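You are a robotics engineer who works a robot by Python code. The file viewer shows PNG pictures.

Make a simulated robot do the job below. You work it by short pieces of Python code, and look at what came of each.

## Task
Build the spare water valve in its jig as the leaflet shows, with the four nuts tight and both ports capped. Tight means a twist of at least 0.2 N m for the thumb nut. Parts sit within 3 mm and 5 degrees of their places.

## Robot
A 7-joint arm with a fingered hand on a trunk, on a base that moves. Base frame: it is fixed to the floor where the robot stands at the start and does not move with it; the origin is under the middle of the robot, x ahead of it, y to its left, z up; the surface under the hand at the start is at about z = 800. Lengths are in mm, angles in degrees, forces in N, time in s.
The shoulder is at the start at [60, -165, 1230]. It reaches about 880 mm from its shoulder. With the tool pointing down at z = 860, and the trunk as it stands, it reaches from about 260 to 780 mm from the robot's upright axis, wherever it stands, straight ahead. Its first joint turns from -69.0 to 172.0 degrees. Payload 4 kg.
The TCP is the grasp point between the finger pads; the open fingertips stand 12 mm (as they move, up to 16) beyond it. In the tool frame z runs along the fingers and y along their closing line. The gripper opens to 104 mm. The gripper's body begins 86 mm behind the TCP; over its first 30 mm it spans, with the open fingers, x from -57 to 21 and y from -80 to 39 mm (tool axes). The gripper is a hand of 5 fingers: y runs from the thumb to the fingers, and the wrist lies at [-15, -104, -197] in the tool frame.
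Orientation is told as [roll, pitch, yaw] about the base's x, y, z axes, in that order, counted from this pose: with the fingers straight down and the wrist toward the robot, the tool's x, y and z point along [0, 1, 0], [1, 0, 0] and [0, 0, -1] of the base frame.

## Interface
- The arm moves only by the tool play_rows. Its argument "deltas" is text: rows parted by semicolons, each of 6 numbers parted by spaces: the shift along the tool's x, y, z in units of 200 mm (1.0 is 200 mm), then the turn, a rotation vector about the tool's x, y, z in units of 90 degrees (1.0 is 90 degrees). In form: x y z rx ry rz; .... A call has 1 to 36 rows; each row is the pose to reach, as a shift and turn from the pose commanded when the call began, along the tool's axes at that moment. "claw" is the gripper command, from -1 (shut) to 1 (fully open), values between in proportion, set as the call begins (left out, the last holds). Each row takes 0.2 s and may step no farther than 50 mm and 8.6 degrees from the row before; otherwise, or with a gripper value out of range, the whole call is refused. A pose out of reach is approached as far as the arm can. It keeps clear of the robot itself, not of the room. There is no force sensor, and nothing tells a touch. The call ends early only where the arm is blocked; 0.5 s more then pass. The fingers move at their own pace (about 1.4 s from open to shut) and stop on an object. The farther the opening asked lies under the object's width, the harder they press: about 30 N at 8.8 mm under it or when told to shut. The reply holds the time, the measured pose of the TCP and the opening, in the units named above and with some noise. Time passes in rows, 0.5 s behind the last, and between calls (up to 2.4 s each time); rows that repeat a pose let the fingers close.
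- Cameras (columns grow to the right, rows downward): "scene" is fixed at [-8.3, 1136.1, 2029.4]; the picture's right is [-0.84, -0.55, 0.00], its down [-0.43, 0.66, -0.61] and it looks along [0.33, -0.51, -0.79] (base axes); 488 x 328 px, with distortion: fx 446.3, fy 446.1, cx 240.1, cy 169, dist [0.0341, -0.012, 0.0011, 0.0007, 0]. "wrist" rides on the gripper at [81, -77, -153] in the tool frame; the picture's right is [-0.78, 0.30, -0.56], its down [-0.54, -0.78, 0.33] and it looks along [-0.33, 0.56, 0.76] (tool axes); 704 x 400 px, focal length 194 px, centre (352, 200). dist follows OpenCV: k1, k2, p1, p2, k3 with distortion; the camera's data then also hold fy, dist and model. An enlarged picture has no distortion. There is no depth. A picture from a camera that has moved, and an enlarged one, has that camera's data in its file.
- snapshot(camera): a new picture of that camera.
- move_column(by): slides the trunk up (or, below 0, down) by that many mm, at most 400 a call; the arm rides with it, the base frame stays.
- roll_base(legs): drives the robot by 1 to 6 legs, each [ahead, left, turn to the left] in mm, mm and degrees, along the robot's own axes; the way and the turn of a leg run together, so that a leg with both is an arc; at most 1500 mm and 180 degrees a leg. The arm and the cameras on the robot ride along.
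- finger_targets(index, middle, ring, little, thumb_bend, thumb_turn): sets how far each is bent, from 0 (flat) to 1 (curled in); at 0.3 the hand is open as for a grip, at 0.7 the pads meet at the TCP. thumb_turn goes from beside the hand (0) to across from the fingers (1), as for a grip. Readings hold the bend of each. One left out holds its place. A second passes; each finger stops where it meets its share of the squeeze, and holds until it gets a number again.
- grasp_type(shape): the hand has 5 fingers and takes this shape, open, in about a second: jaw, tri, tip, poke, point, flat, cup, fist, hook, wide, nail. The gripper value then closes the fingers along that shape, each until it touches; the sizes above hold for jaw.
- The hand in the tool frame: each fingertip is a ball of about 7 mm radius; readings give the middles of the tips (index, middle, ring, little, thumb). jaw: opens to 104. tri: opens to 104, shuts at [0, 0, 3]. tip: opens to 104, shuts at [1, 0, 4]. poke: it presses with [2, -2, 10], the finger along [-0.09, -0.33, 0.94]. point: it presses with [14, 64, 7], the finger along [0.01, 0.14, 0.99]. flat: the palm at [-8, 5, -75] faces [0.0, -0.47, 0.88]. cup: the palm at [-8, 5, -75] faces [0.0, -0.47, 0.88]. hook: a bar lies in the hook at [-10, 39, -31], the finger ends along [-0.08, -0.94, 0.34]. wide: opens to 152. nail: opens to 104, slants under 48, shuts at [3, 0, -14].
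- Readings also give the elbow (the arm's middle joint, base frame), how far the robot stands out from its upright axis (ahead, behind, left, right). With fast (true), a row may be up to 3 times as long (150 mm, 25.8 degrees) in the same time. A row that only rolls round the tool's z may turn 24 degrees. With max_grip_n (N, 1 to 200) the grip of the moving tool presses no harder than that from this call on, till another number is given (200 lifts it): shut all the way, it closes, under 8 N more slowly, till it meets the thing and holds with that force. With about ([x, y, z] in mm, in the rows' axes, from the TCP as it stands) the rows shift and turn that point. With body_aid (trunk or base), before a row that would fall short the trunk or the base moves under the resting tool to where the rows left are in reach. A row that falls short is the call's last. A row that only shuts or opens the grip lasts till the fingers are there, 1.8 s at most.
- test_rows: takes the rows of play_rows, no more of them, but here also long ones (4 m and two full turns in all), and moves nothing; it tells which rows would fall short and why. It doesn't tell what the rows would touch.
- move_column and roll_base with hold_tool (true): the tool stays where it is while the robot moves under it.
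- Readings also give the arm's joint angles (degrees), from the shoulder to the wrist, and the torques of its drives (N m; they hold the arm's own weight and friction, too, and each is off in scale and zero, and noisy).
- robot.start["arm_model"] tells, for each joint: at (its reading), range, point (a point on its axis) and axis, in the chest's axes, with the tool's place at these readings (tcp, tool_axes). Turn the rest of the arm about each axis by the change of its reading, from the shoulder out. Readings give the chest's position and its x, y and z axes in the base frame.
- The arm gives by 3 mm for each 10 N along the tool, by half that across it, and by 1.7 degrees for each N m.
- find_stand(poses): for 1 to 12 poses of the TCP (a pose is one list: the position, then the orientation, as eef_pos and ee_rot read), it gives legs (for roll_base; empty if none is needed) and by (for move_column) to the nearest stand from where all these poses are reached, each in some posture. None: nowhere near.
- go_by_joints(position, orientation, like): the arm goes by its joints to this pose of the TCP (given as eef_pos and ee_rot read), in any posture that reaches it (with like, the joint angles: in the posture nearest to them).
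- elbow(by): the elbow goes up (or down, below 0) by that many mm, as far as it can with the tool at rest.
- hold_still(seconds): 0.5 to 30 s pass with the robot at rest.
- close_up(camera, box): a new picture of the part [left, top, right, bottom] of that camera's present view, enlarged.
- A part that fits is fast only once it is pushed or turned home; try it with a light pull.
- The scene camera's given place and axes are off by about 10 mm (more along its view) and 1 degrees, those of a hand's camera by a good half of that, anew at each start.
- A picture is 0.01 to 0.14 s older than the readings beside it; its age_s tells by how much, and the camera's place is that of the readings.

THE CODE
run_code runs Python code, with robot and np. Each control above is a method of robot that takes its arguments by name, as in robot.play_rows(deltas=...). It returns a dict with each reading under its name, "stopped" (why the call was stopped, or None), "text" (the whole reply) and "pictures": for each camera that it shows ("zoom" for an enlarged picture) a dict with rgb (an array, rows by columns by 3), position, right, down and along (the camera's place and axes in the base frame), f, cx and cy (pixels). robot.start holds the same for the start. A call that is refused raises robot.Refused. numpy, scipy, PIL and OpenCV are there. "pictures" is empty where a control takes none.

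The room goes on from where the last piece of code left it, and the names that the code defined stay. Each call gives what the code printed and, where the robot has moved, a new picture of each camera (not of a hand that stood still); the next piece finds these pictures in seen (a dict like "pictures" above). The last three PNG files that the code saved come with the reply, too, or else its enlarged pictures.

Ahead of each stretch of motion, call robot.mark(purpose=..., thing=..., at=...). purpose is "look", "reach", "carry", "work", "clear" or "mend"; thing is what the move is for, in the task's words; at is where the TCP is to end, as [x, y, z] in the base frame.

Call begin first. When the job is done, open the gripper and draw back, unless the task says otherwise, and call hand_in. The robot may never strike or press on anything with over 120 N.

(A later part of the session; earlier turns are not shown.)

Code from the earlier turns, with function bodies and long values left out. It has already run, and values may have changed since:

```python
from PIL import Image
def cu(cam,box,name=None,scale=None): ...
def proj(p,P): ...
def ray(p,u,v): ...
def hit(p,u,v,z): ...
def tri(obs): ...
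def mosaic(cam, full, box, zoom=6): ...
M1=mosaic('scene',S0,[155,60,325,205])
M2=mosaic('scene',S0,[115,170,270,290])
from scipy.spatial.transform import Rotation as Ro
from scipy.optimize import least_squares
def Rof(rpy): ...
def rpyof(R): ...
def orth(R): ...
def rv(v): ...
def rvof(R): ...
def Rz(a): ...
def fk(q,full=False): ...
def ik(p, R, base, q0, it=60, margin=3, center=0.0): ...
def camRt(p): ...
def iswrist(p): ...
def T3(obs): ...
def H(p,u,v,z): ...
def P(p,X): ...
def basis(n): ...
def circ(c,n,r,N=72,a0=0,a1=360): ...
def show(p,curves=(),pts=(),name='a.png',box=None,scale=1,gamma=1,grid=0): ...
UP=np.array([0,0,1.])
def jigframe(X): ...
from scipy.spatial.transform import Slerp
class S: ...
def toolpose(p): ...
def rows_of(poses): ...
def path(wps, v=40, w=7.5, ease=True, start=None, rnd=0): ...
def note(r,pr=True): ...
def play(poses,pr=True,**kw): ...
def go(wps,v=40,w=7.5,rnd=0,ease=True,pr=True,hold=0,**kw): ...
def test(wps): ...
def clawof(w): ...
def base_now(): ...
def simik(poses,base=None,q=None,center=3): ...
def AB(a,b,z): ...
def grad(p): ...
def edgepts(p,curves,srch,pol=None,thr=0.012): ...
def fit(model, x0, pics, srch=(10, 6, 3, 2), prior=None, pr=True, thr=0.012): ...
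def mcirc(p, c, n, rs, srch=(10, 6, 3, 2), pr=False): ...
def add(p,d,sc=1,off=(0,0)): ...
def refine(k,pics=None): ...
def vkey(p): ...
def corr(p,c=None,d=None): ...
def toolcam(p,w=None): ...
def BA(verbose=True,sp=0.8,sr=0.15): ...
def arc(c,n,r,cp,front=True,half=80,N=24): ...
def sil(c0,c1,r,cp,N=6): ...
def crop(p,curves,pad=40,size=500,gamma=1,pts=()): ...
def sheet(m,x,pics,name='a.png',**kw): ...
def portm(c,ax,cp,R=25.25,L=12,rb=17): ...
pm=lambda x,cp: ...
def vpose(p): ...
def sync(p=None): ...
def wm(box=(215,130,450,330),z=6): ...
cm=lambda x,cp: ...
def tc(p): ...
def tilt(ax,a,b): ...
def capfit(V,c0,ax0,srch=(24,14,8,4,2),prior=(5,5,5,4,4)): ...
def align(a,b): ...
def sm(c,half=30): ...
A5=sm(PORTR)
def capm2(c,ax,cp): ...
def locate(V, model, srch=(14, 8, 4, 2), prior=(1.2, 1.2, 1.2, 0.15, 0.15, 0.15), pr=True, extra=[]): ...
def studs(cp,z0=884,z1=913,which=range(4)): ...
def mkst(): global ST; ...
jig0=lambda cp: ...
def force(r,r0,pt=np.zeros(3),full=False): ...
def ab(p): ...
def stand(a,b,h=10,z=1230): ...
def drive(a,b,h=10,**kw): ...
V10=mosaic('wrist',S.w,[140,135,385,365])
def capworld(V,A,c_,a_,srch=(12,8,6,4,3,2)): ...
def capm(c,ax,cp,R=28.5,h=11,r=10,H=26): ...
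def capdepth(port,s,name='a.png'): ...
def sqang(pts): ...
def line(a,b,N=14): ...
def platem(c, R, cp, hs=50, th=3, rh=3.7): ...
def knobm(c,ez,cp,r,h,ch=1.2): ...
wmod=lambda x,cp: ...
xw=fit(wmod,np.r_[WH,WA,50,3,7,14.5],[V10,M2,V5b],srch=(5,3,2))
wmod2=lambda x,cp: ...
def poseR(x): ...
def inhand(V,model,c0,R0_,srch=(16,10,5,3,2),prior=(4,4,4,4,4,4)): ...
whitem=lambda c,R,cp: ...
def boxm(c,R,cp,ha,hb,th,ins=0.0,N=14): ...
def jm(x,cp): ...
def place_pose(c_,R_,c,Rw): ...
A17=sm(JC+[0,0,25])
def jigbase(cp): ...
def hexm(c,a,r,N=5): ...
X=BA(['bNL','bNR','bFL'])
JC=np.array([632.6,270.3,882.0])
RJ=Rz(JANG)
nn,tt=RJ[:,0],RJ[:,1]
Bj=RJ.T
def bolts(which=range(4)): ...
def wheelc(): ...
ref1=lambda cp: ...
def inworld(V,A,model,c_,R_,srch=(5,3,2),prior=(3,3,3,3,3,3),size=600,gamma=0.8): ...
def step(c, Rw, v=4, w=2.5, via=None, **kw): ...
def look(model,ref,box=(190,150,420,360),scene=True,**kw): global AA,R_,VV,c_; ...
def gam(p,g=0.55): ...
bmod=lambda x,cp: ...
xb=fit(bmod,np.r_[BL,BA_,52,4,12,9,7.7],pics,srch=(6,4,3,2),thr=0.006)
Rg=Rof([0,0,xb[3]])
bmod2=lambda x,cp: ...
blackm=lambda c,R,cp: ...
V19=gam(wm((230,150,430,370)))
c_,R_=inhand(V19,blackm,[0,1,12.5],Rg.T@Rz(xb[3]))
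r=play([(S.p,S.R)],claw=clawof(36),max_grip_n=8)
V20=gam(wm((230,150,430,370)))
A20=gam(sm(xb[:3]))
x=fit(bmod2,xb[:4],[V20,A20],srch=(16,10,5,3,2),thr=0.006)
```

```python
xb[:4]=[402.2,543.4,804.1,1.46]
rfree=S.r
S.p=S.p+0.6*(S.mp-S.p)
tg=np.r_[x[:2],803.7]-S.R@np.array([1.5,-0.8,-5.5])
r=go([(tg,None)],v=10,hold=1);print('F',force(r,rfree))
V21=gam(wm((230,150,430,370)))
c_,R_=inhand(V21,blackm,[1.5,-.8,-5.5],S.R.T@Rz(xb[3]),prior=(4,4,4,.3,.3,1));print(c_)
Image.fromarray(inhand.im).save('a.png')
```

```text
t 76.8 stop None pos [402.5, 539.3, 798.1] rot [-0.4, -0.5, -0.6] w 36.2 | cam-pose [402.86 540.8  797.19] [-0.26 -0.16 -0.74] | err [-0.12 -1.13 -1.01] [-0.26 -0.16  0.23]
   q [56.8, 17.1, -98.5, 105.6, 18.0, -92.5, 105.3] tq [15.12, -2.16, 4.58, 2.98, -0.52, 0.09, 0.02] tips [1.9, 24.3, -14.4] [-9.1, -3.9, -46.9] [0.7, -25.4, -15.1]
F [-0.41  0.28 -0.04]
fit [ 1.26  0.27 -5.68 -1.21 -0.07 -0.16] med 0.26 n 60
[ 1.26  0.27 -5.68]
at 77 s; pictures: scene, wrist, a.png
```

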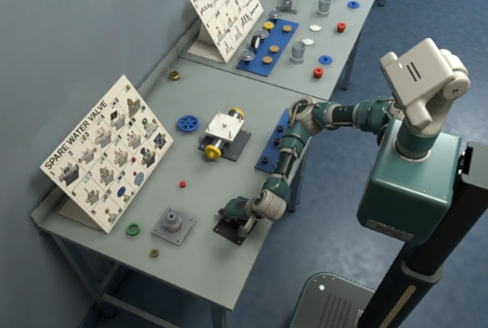

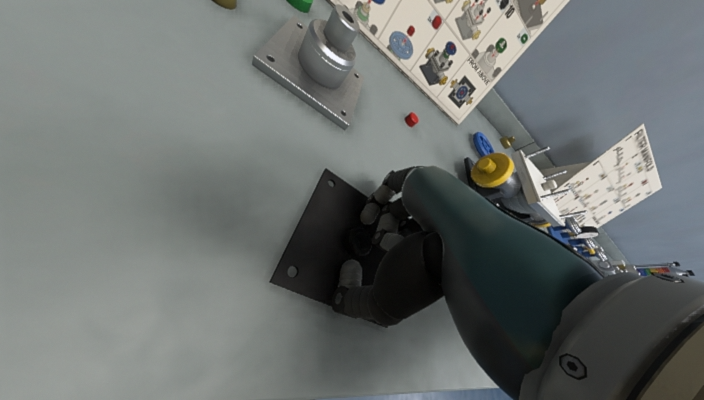

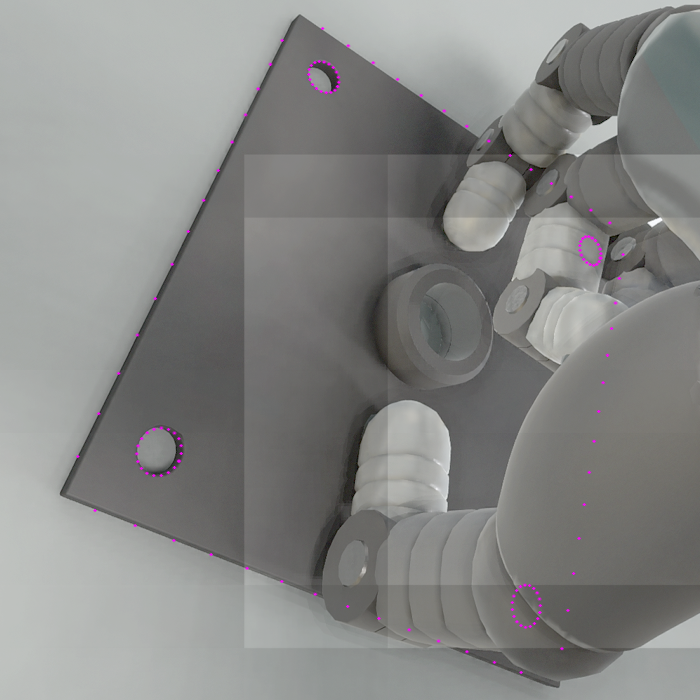

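```python
r=go([(S.p+[0.5,0,-1.0],None)]);print('F',force(r,rfree))
r=play([(S.p,S.R)]*6,claw=-1,max_grip_n=8);print('F',force(r,rfree))
V21=gam(wm((230,150,430,370)))
c_,R_=inhand(V21,blackm,c_,R_);print(c_,rvof(R_@(S.R.T@Rz(xb[3])).T))
Image.fromarray(inhand.im).save('a.png')
```

```text
t 77.6 stop None pos [403.7, 541.0, 796.1] rot [-0.4, -0.5, -0.6] w 36.2 | cam-pose [404.31 541.64 796.14] [-0.18 -0.29 -0.81] | err [ 0.83 -0.3  -1.06] [-0.18 -0.29  0.17]
   q [57.5, 17.0, -99.2, 105.4, 18.5, -92.1, 105.8] tq [15.06, -2.06, 4.76, 2.99, -0.5, 0.0, 0.04] tips [1.9, 24.3, -14.4] [-9.1, -3.9, -46.9] [0.7, -25.4, -15.1]
F [-0.54 -0.07  0.43]
t 79.7 stop None pos [402.8, 541.3, 798.0] rot [-0.3, -0.3, -0.5] w 18.1 | cam-pose [403.12 542.42 797.75] [-0.25 -0.15 -0.68] | err [-0.37  0.48  0.55] [-0.25 -0.15  0.29]
   q [57.5, 17.0, -99.2, 105.5, 18.6, -92.2, 105.8] tq [15.96, -0.82, 4.26, 2.28, -0.62, -0.1, 0.03] tips [3.2, 15.7, -13.1] [-8.7, -3.0, -54.2] [2.0, -18.3, -14.3]
F [ 1.1  -0.37 -1.23]
fit [ 1.   -0.82 -6.12  1.36  0.44  0.33] med 0.29 n 74
[ 1.   -0.82 -6.12] [0.14 0.37 0.17]
at 80 s; pictures: scene, wrist, a.png
```

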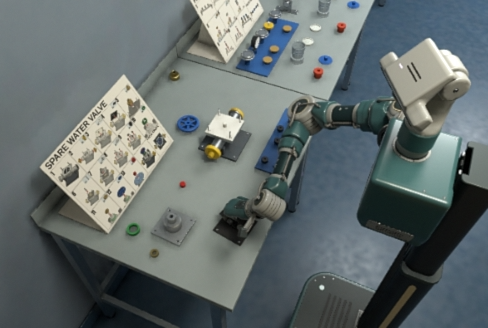

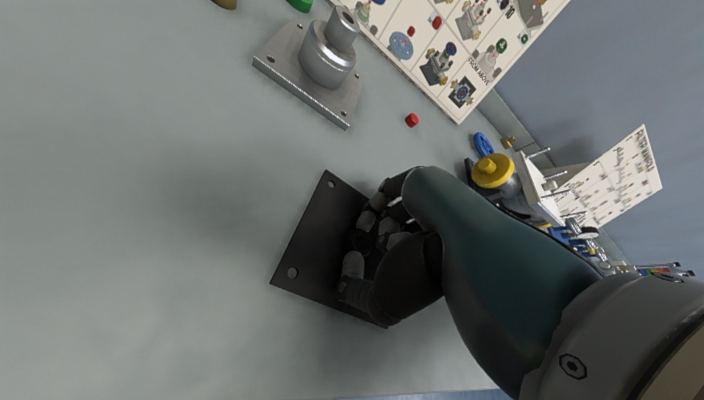

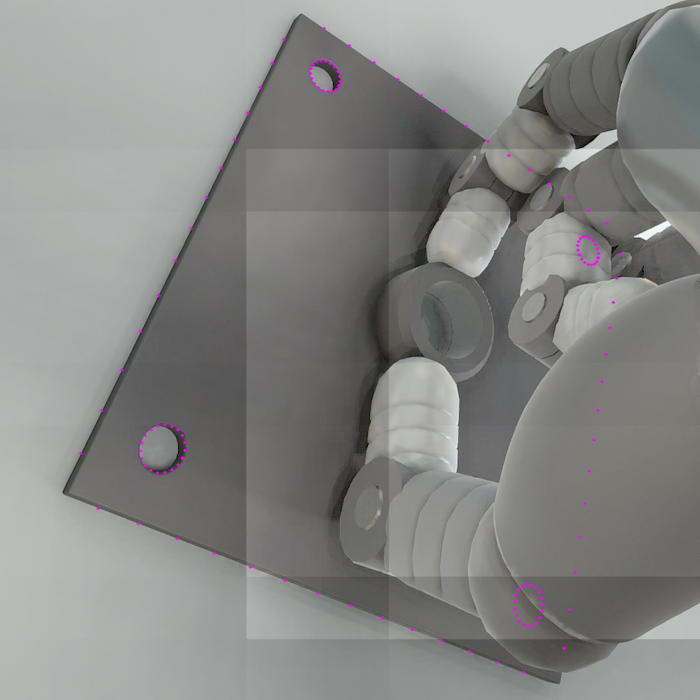

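```python
robot.mark(purpose='carry',thing='black backing diaphragm',at=[632,270,882])
r=go([(S.p+[0,0,24],None)],v=8,ease=False)
V21=gam(wm((230,150,430,370)))
c_,R_=inhand(V21,blackm,c_,R_,srch=(24,16,10,5,3,2));print(c_,rvof(R_@(S.R.T@Rz(xb[3])).T))
Image.fromarray(inhand.im).save('a.png')
```

```text
t 80.6 stop None pos [402.4, 539.0, 821.3] rot [-0.3, -0.3, -0.5] w 17.4 | cam-pose [403.87 540.33 819.77] [-0.19 -0.23 -0.73] | err [ 0.39 -1.61 -1.43] [-0.19 -0.23  0.25]
   q [58.8, 17.6, -97.3, 108.5, 20.3, -94.9, 104.8] tq [15.97, -1.32, 4.69, 3.02, -0.5, -0.02, 0.0] tips [3.2, 15.7, -13.1] [-9.1, -3.2, -58.0] [2.0, -18.3, -14.3]
fit [ 1.08 -0.68 -6.66  1.    0.25  0.3 ] med 0.17 n 60
[ 1.08 -0.68 -6.66] [1.14 0.62 0.47]
at 81 s; pictures: scene, wrist, a.png
```

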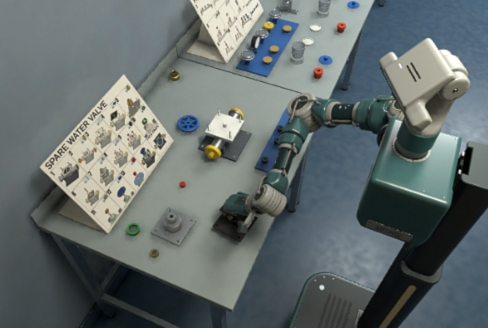

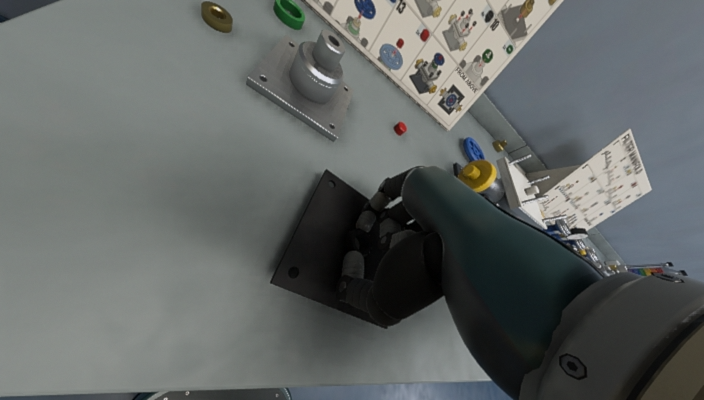

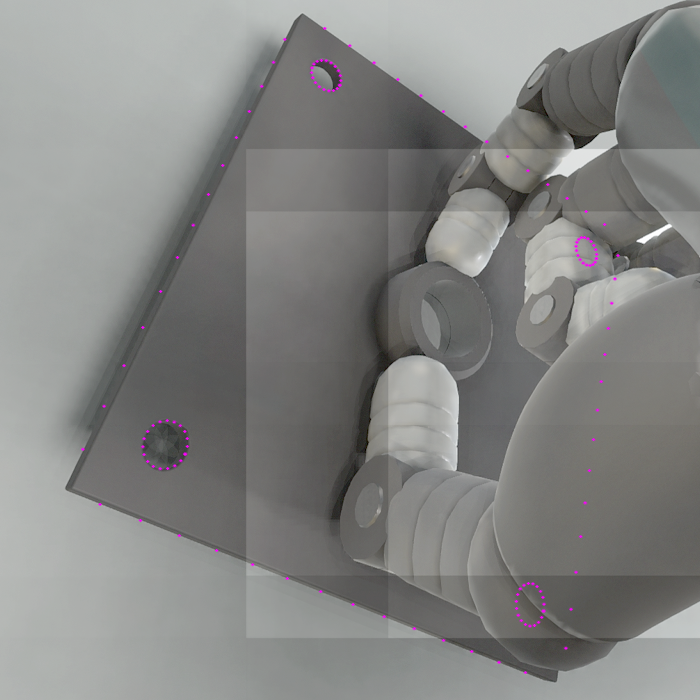

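```python
pp,Rp=place_pose(c_,R_,np.r_[JC[:2],927],RJ)
r=go([(S.p+[20,-25,55],None),(pp+[-85,100,20],Slerp([0,1],Ro.from_matrix([S.R,Rp]))(0.7).as_matrix()),(pp+[0,0,14],Rp),(pp,Rp)],v=32,rnd=1,hold=2)
def look(model,ref,box=(190,150,420,360),scene=True,g=1,srch=(16,12,8,4,2),**kw):
    global c_,R_,VV,AA
    VV=gam(wm(box),g);AA=gam(sm(JC+[0,0,25]),g) if scene else None
    locate(VV,ref,srch=(12,8,4,2),prior=(1.5,1.5,1.5,.2,.2,.2))
    c_,R_=inhand(VV,model,c_,R_,srch=srch)
    c,Rw,c_,R_=inworld(VV,AA,model,c_,R_,**kw)
    print('arm err',Bj@(vpose(VV)[0]-S.p),Bj@rvof(vpose(VV)[1]@S.R.T))
    return c,Rw
c,Rw=look(blackm,ref1,g=0.6,size=700,gamma=1)
```

```text
t 84.1 stop None pos [634.4, 266.5, 923.8] rot [-0.7, -1.6, 8.4] w 17.6 | cam-pose [634.86 267.41 923.  ] [-0.53 -1.34  8.2 ] | err [ 1.29 -1.87  2.62] [ 0.12 -0.18 -0.04]
   q [74.1, 56.8, -87.0, 95.8, 49.1, -54.2, 53.2] tq [17.33, 2.1, 6.19, 0.88, -0.43, 0.63, 0.07] tips [3.2, 15.7, -13.1] [-9.1, -3.2, -58.0] [2.0, -18.3, -14.3]
locate [ 0.61 -0.36 -0.46 -0.3  -0.15  0.03] med 0.19 n 120
fit [ 1.34 -0.71 -6.89 -0.57  2.45 -1.36] med 0.22 n 56
fit [634.34 268.38 929.57  -0.03   0.17  -0.01] med 0.38 n 129
obj-jig (n,t,z) [ 1.37 -2.2  47.57] rot [ 2.16 -0.76  1.38]
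arm err [ 1.48 -2.53  2.16] [-0.24 -0.3  -0.02]
at 84 s; pictures: scene, wrist, a.png
```

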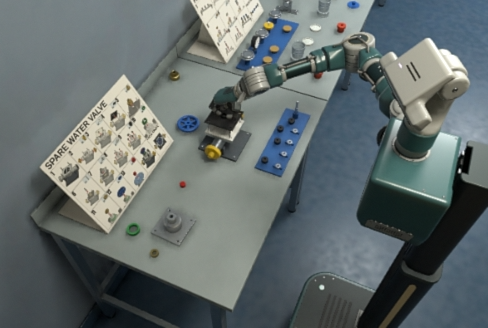

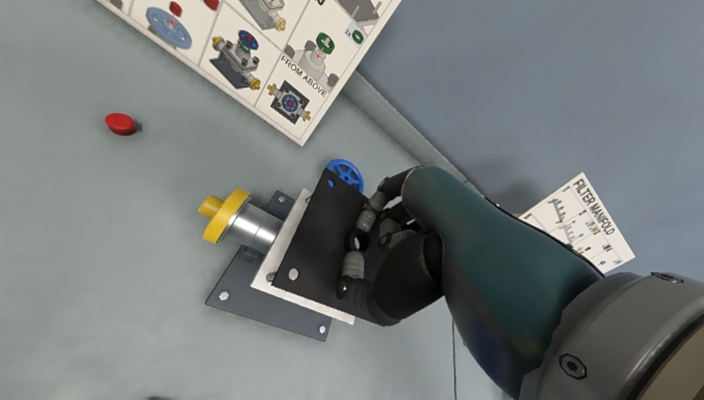

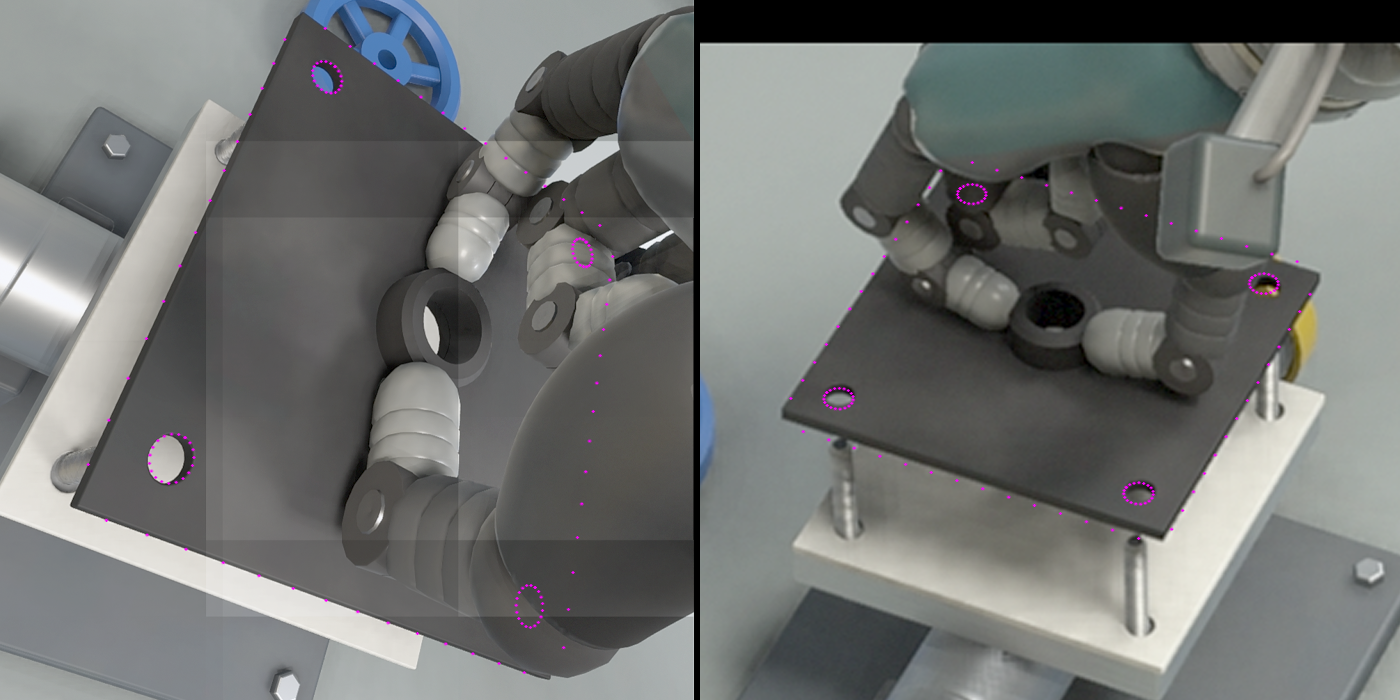

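```python
def holesm(c,R,which=range(4),rh=3.7):
    ex,ey,ez=R.T;sg=((1,-1),(-1,-1),(-1,1),(1,1));return [circ(c+41*(sg[i][0]*ex+sg[i][1]*ey),ez,rh,28) for i in which]
def blackm(c,R,cp):
    return holesm(c,R,[1,2,3])+boxm(c,R,cp,52,52,3.0,N=24)+[circ(c+R[:,2]*10.2,R[:,2],7.6,30)]
c,Rw,c_,R_=inworld(VV,AA,blackm,c_,R_,srch=(10,8,6,4,3,2),prior=(5,5,5,5,5,5),size=800,gamma=1)
```

```text
fit [634.35 268.52 928.7    1.1   -0.02   0.06] med 0.37 n 238
obj-jig (n,t,z) [ 1.41 -2.06 46.7 ] rot [ 3.24 -0.99  1.44]
at 84 s; pictures: a.png
```

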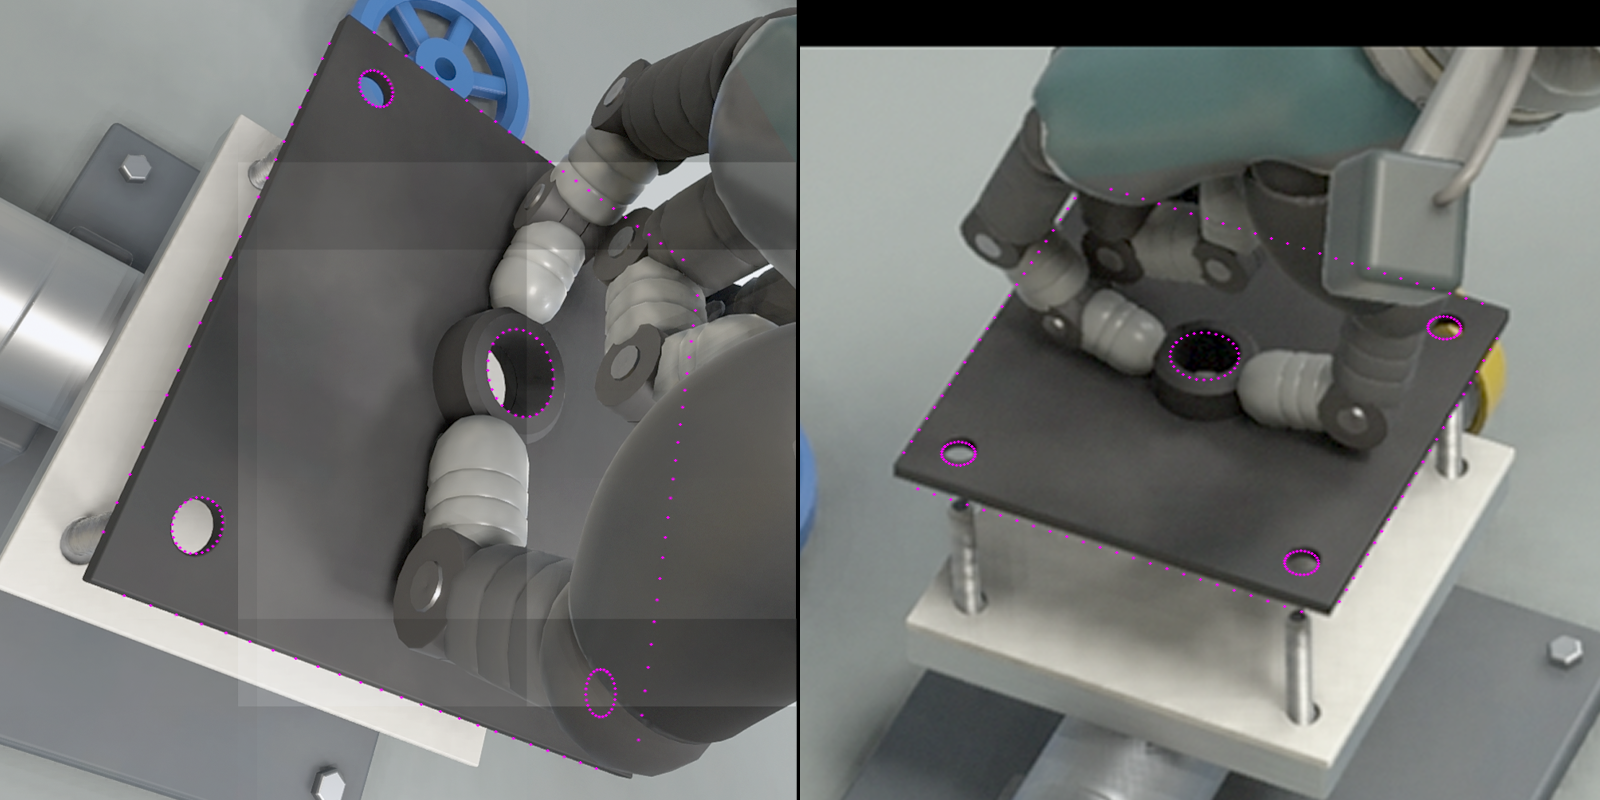

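```python
m=lambda x,cp:(lambda c,R:holesm(c,R,[1,2,3])+boxm(c,R,cp,x[6],x[6],x[7],N=24)+[circ(c+R[:,2]*x[8],R[:,2],7.6,30)])(x[:3],rv(x[3:6])@Rw)
xx=fit(m,np.r_[c,0,0,0,50.8,3,10.2],[VV,AA],srch=(8,6,4,3,2))
def blackm(c,R,cp):
    return holesm(c,R,[1,2,3])+boxm(c,R,cp,xx[6],xx[6],xx[7],N=24)+[circ(c+R[:,2]*xx[8],R[:,2],7.6,30)]
c,Rw,c_,R_=inworld(VV,AA,blackm,c_,R_,srch=(6,4,3,2),prior=(5,5,5,5,5,5),size=500,gamma=1)
```

```text
fit [634.51 268.6  927.84   0.91  -0.2    0.1   52.12   2.38  10.97] med 0.28 n 220
fit [634.51 268.6  927.84   0.9   -0.2    0.1 ] med 0.23 n 223
obj-jig (n,t,z) [ 1.57 -2.01 45.84] rot [ 4.09 -1.35  1.54]
at 84 s; pictures: a.png
```

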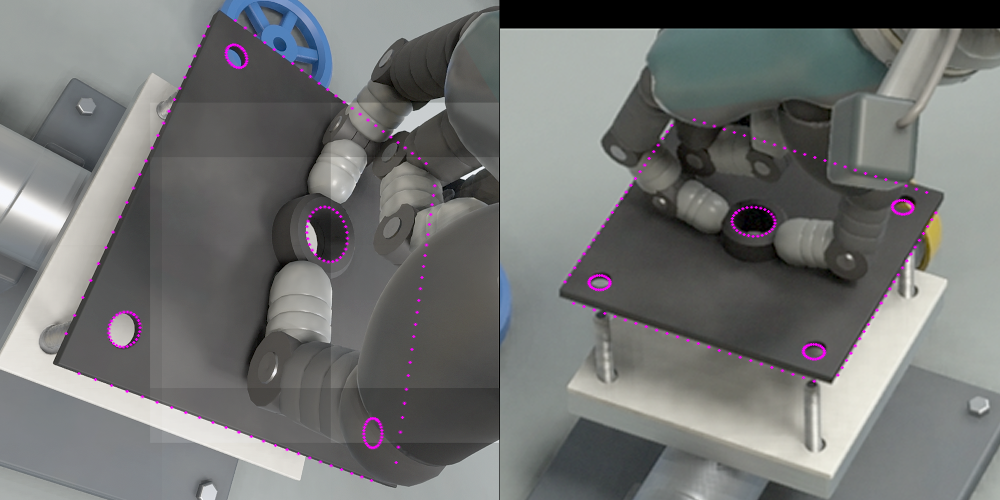

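```python
def rectfit(c,ang,pics,th,which=range(4),name=None):
    m=lambda x,cp:holesm(x[:3],Rz(x[3]),which)+boxm(x[:3],Rz(x[3]),cp,x[4],x[5],x[6],N=24)
    out=[]
    for h0 in((52,52),(52,50),(50,52),(50,50)):
        x=fit(m,np.r_[c,ang,h0,th],pics,srch=(4,3,2),pr=False);out.append((fit.med,fit.n,x));print(round(fit.med,3),fit.n,x)
    x=max(out,key=lambda o:o[1]/o[0])[2]
    if name: sheet(m,x,pics,name,size=700)
    return x
print('black');rectfit([402.4,543.2,804],-0.97,[gam(V10),gam(M2)],3,name='a.png')
print('white');rectfit(xw[:3],xw[3],[V10,M2],3,name='b.png')
BO=np.mean([X[k] for k in('bon1','bon2','bo3','bo4')],0);BOA=sqang([X[k] for k in('bon1','bon2','bo3','bo4')])
print('bonnet');rectfit(BO,BOA,[V10,M2],10,name='c.png')
```

```text
black
0.11 360 [402.35 543.19 804.02  -0.99  52.    51.89   3.46]
0.114 364 [402.36 543.18 804.01  -0.99  52.    51.89   3.42]
0.123 368 [402.36 543.18 804.03  -0.99  52.    51.89   3.46]
0.117 356 [402.35 543.18 804.03  -0.99  51.99  51.89   3.46]
white
0.07 365 [390.42 697.65 803.05  28.68  52.    51.93   0.14]
0.072 363 [390.42 697.66 803.04  28.67  52.    51.93   0.14]
0.07 358 [390.41 697.65 803.05  28.67  51.99  51.92   0.15]
0.071 363 [390.41 697.65 803.05  28.67  51.99  51.93   0.14]
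bonnet
0.128 315 [562.14 654.44 809.82   7.11  52.03  52.07   9.38]
0.136 316 [562.13 654.44 809.81   7.11  52.04  52.08   9.32]
0.14 271 [562.18 654.45 809.77   7.13  48.73  52.16   9.15]
0.109 331 [562.12 654.4  809.85   7.11  52.03  52.06   0.12]
at 84 s; pictures: a.png, b.png, c.png
```

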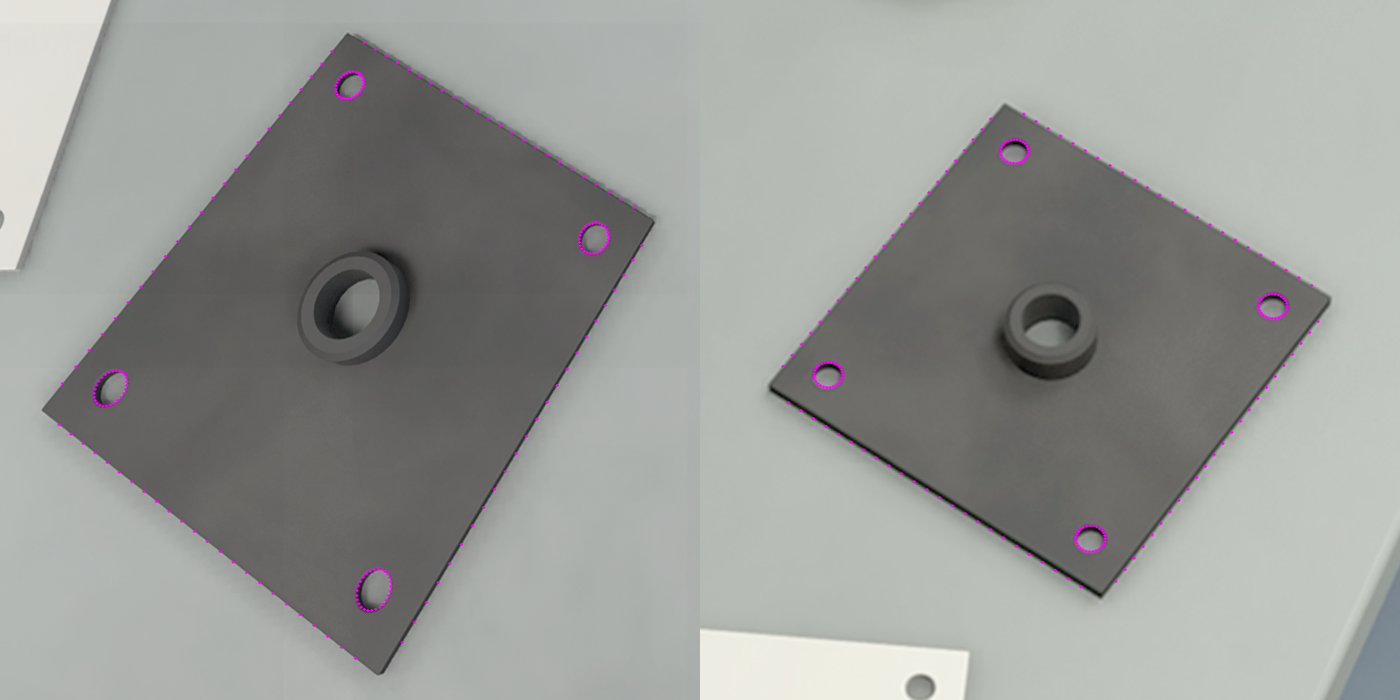

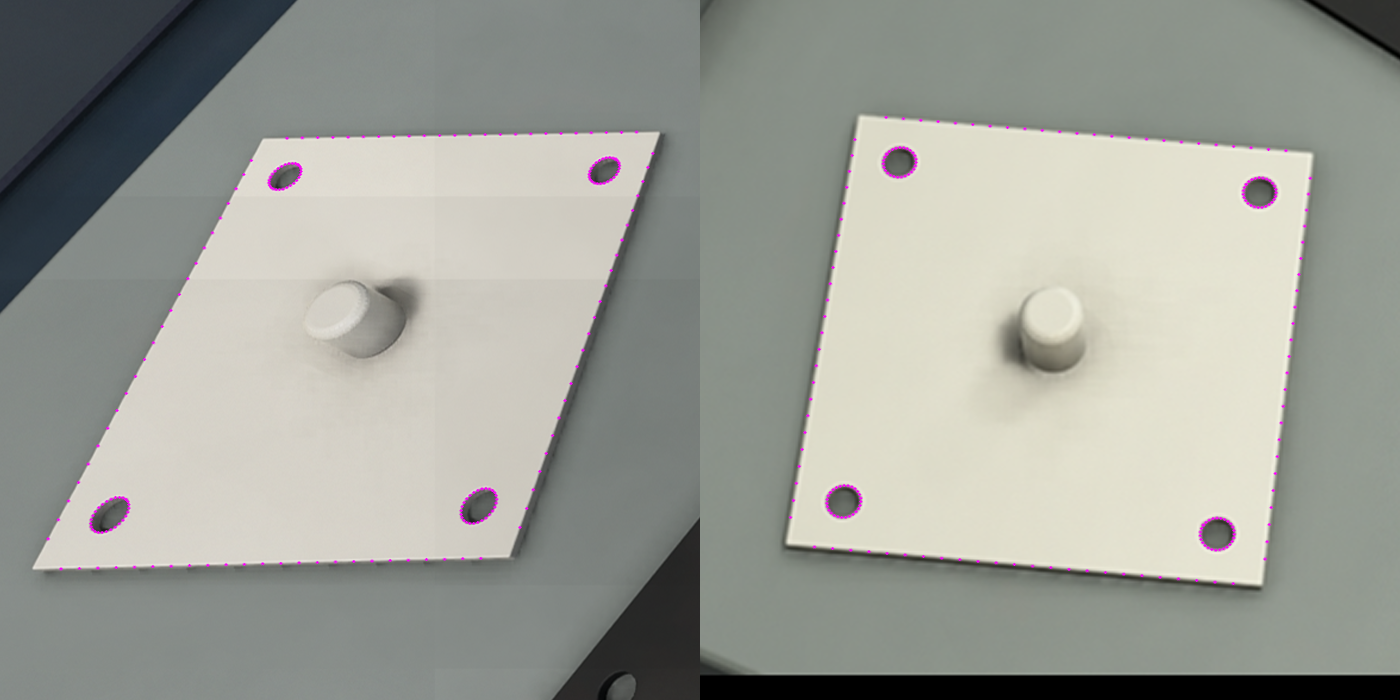

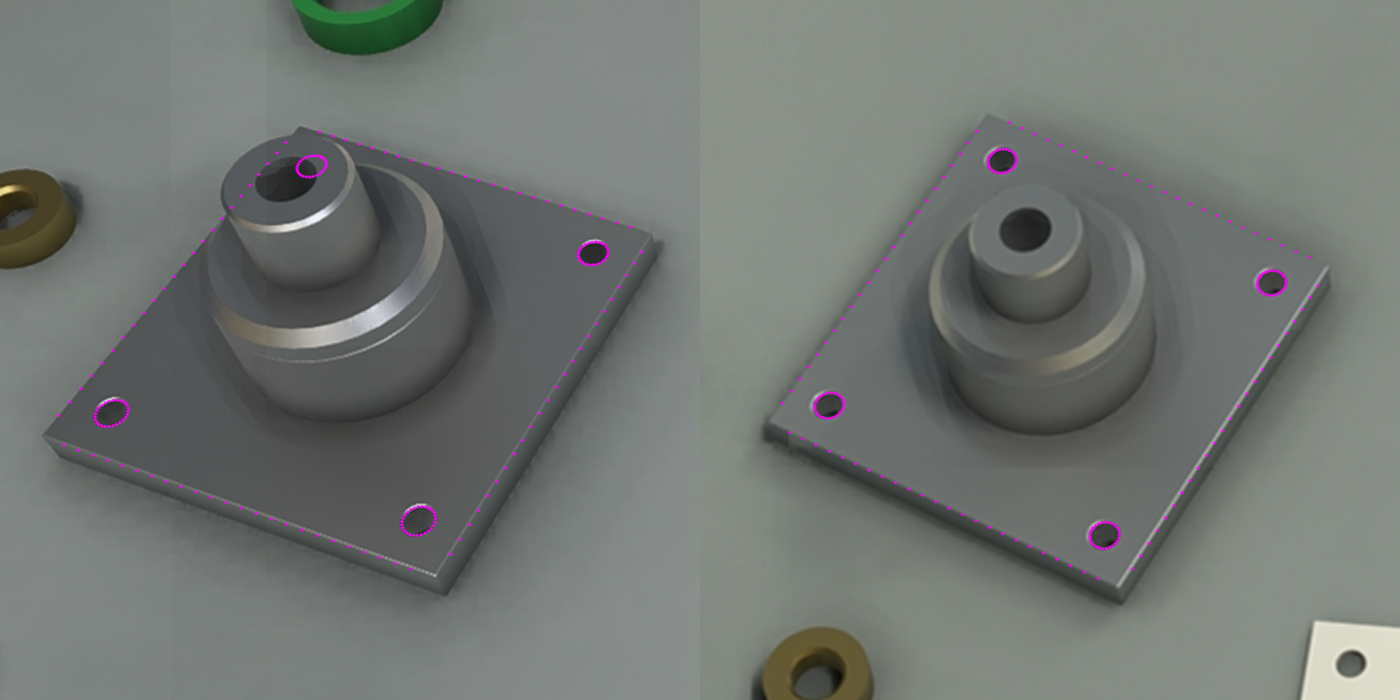

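```python
def blackm(c,R,cp):
    return holesm(c,R,[1,2,3])+boxm(c,R,cp,52,52,3.5,N=24)+[circ(c+R[:,2]*10.2,R[:,2],7.6,30)]
def score(m,x,pics):
    s=0;n=0
    for p in pics:
        q=corr(p);cv=m(x,q['position'])
        for c,(tg,nr,ok) in zip(cv,edgepts(p,cv,2,thr=0.02)):
            d=np.abs(((proj(q,c)-tg)*nr).sum(1));s+=(ok*np.exp(-d*d/1.0)).sum();n+=len(ok)
    return s/n
def inworld(V,A,model,c_,R_,srch=(6,4,3,2),prior=(4,4,4,4,4,4),size=600,gamma=0.8,starts=((0,0),(3,0),(-3,0),(0,3),(0,-3))):
    p,R=vpose(V);c0=p+R@c_;R0_=R@R_
    m=lambda x,cp:model(x[:3],rv(x[3:6])@R0_,cp);pics=[V]+([A] if A is not None else []);res=[]
    for a,b in starts:
        x=fit(m,np.r_[c0,a*nn+b*tt],pics,srch=srch,prior=prior,pr=False);res.append((score(m,x,pics),x))
    print('scores',[round(r[0],2) for r in res]);x=max(res,key=lambda r:r[0])[1]
    sheet(m,x,pics,'a.png',size=size,gamma=gamma)
    c=x[:3];Rw=rv(x[3:6])@R0_
    print('obj-jig (n,t,z)',Bj@(c-JC),'rot',Bj@rvof(Rw@RJ.T))
    return c,Rw,R.T@(c-p),R.T@Rw
c,Rw,c_,R_=inworld(VV,AA,blackm,c_,R_,size=700,gamma=1)
```

```text
scores [np.float64(0.37), np.float64(0.35), np.float64(0.37), np.float64(0.33), np.float64(0.37)]
obj-jig (n,t,z) [ 1.47 -2.2  46.57] rot [ 3.36 -1.02  1.48]
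at 84 s; pictures: a.png
```

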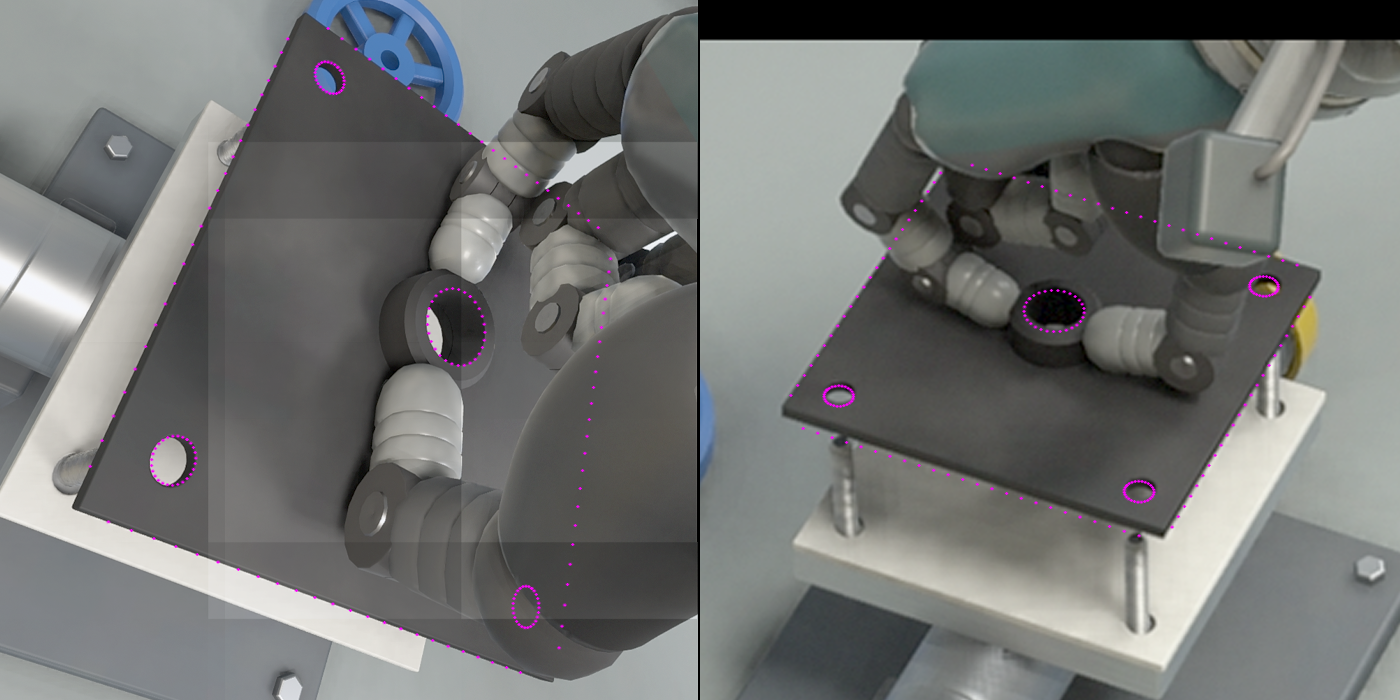

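```python
def shiftfit(p,curves,srch=(5,3,2)):
    q=dict(corr(p));
    for s in srch:
        E=edgepts(q,curves,s)
        A=np.vstack([nr[ok] for tg,nr,ok in E]);b=np.concatenate([((tg-proj(q,c))*nr).sum(1)[ok] for c,(tg,nr,ok) in zip(curves,E)])
        o=least_squares(lambda d:A@d-b,[0,0],loss='cauchy',f_scale=0.5);q['cx']+=o.x[0];q['cy']+=o.x[1]
    return np.array([q['cx']-p['cx'],q['cy']-p['cy']]),np.median(np.abs(o.fun))
cp=corr(AA)['position']
for nm,pic in(('AA',AA),('M1',M1),('A5',A5),('A17',A17)):
    print(nm,pic['cx'],pic['cy'],'bolts',shiftfit(pic,bolts([1,2,3])),'wheel',shiftfit(pic,wheelc()),'studs',shiftfit(pic,studs(cp,886,905,[1,2,3])))
print(shiftfit(M1,[circ(X['disc'],UP,33,60)]),shiftfit(A5,[circ(X['disc'],UP,33,60)]),X['disc'])
print('black',shiftfit(AA,blackm(c,Rw,cp)[3:7]),shiftfit(AA,blackm(c,Rw,cp)[:3]))
show(AA,blackm(c,Rw,cp)+bolts()+studs(cp)+boxm(JC+[0,0,3],RJ,cp,52,52,15),scale=3.5)
```

```text
AA 338.4420391685647 447.6504897591479 bolts (array([0.2 , 0.24]), np.float64(0.3155774615485372)) wheel (array([-0.65, -0.3 ]), np.float64(0.14153770140322514)) studs (array([-2.28,  8.46]), np.float64(0.2003868047779477))
M1 510.59999999999997 654.0 bolts (array([0.23, 0.06]), np.float64(0.2426478058983317)) wheel (array([-0.64, -0.41]), np.float64(0.052790351003581454)) studs (array([-2.25,  5.77]), np.float64(0.18607848096588525))
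numpy/_core/fromnumeric.py:3860: RuntimeWarning: Mean of empty slice.
  return _methods._mean(a, axis=axis, dtype=dtype,
numpy/_core/_methods.py:144: RuntimeWarning: invalid value encountered in scalar divide
  ret = ret.dtype.type(ret / rcount)
A5 266.9434856373752 493.42470870278106 bolts (array([ 0.26, -0.22]), np.float64(0.10449006160159138)) wheel (array([0., 0.]), np.float64(nan)) studs (array([-2.36,  3.56]), np.float64(0.11154497400494545))
A17 338.5614762697174 447.5851007358109 bolts (array([0.08, 0.22]), np.float64(0.3574287849328911)) wheel (array([-0.68, -0.28]), np.float64(0.12071899846431934)) studs (array([-2.22,  7.52]), np.float64(0.15543522902584825))
(array([-0.57, -0.1 ]), np.float64(0.11076392052920786)) (array([-0.59, -0.56]), np.float64(0.15718921622673118)) [632.47 270.22 882.25]
black (array([ 0.91, -1.99]), np.float64(0.14228030246395118)) (array([-0.1 ,  2.49]), np.float64(0.40055104609509784))
at 84 s; pictures: a.png
```

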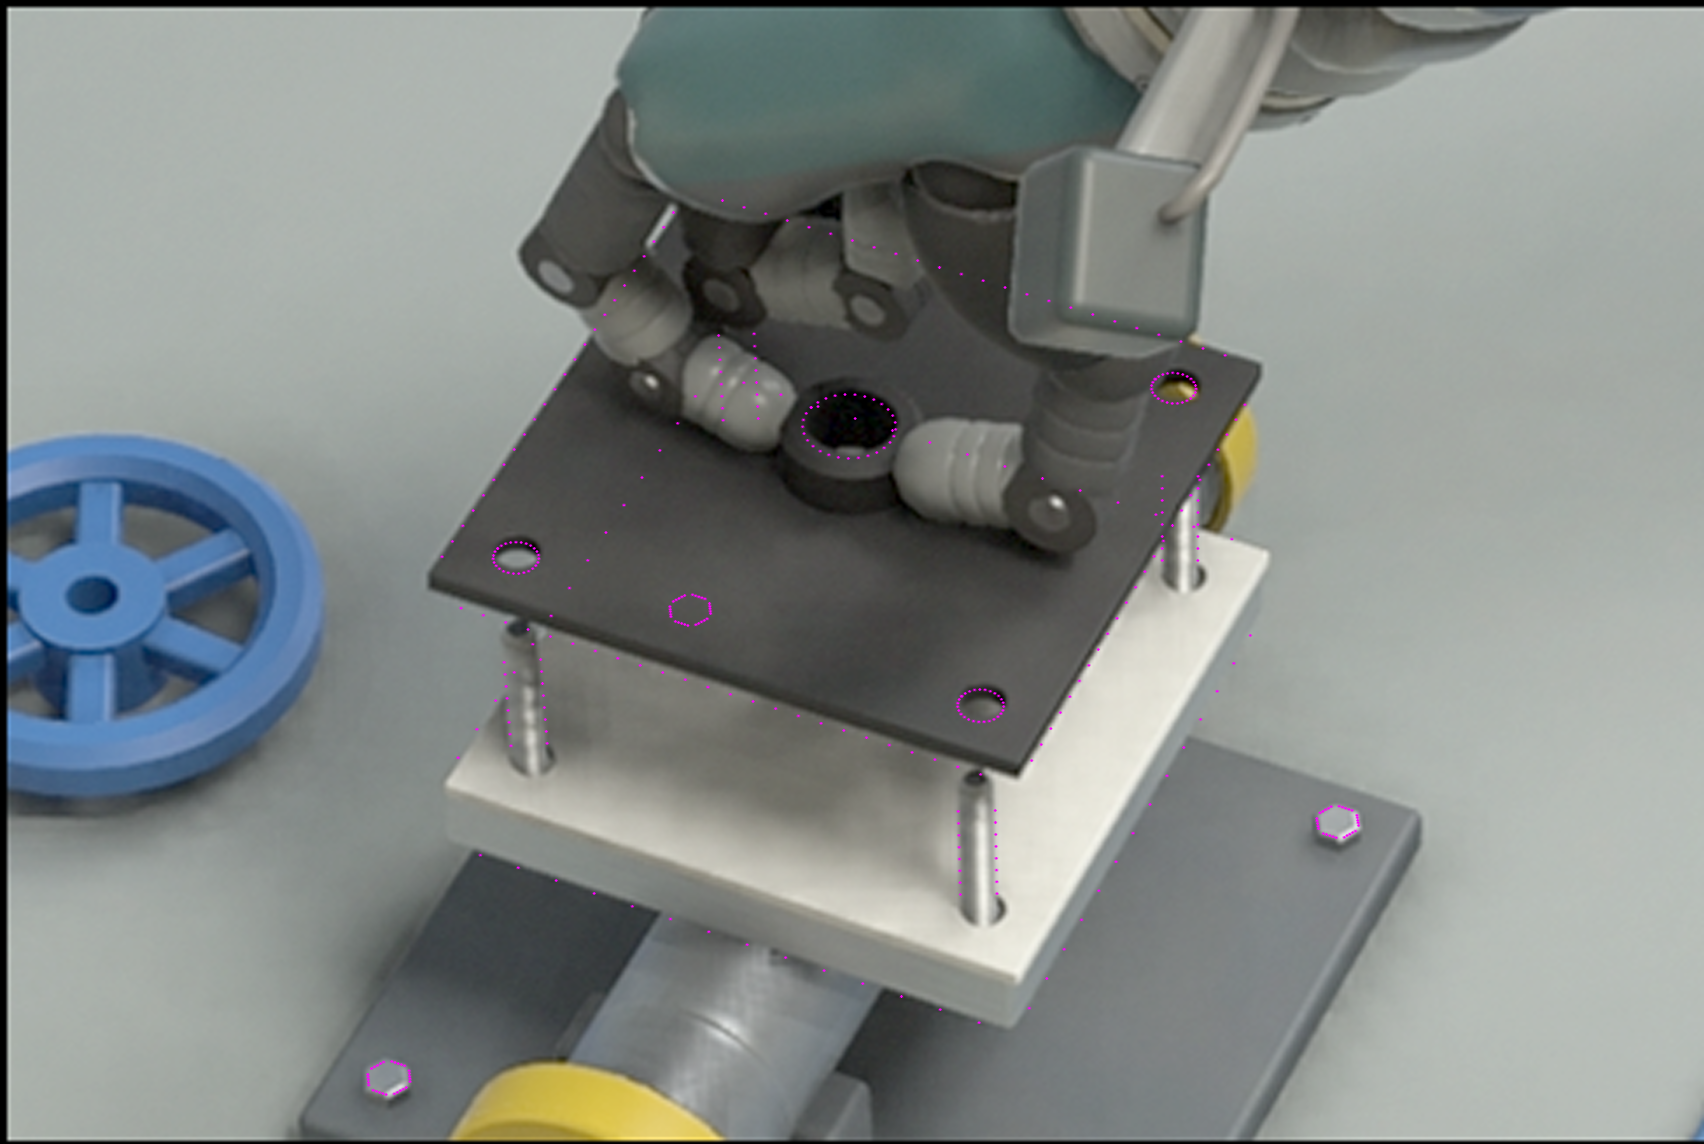

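```python
def syncg(V,g=0.8):
    p,R=vpose(V);S.p=S.p+g*(p-S.p);S.R=rv(g*rvof(R@S.R.T))@S.R
syncg(VV,0.85)
step(np.r_[JC[:2],920],RJ,hold=1)
c,Rw=look(blackm,ref1,g=0.6,size=700,gamma=1)
```

```text
t 85.2 stop None pos [632.4, 270.0, 913.5] rot [-4.4, -0.3, 7.0] w 17.7 | cam-pose [633.48 269.24 913.78] [-4.22 -0.23  6.77] | err [-0.07  0.68 -0.27] [-0.01  0.36 -0.05]
   q [74.0, 54.2, -87.9, 95.3, 46.1, -58.7, 55.4] tq [18.31, 1.63, 5.98, 0.05, -0.44, 0.49, 0.06] tips [3.8, 16.0, -13.5] [-9.1, -3.2, -58.0] [2.0, -18.3, -14.3]
locate [ 0.41  0.87 -1.11 -0.28 -0.17  0.12] med 0.26 n 134
fit [ 1.62 -0.74 -6.02 -0.69  0.2  -1.27] med 0.14 n 110
scores [np.float64(0.35), np.float64(0.36), np.float64(0.31), np.float64(0.28), np.float64(0.3)]
obj-jig (n,t,z) [ 0.52  2.31 37.04] rot [ 1.97 -0.76  1.52]
arm err [ 0.61  1.47 -1.38] [-0.25  0.24  0.07]
at 85 s; pictures: scene, wrist, a.png
```

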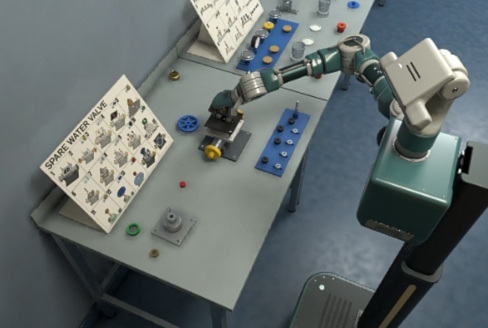

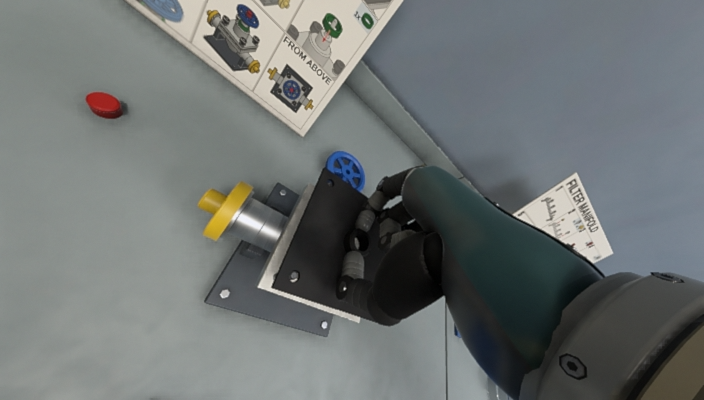

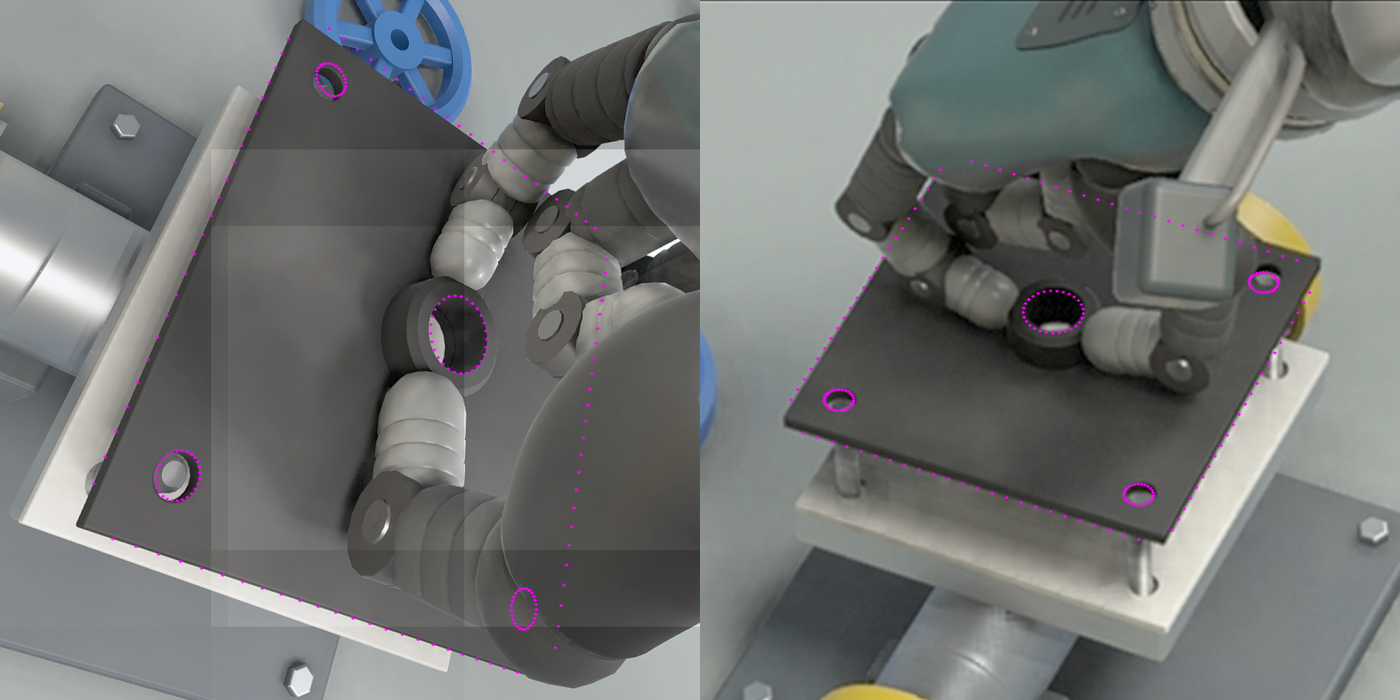

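```python
show(VV,scale=1,box=[350,50,1250,1150]);show(AA,name='b.png',scale=3.5,box=[100,0,400,300])
```

```text
at 85 s; pictures: a.png, b.png
```

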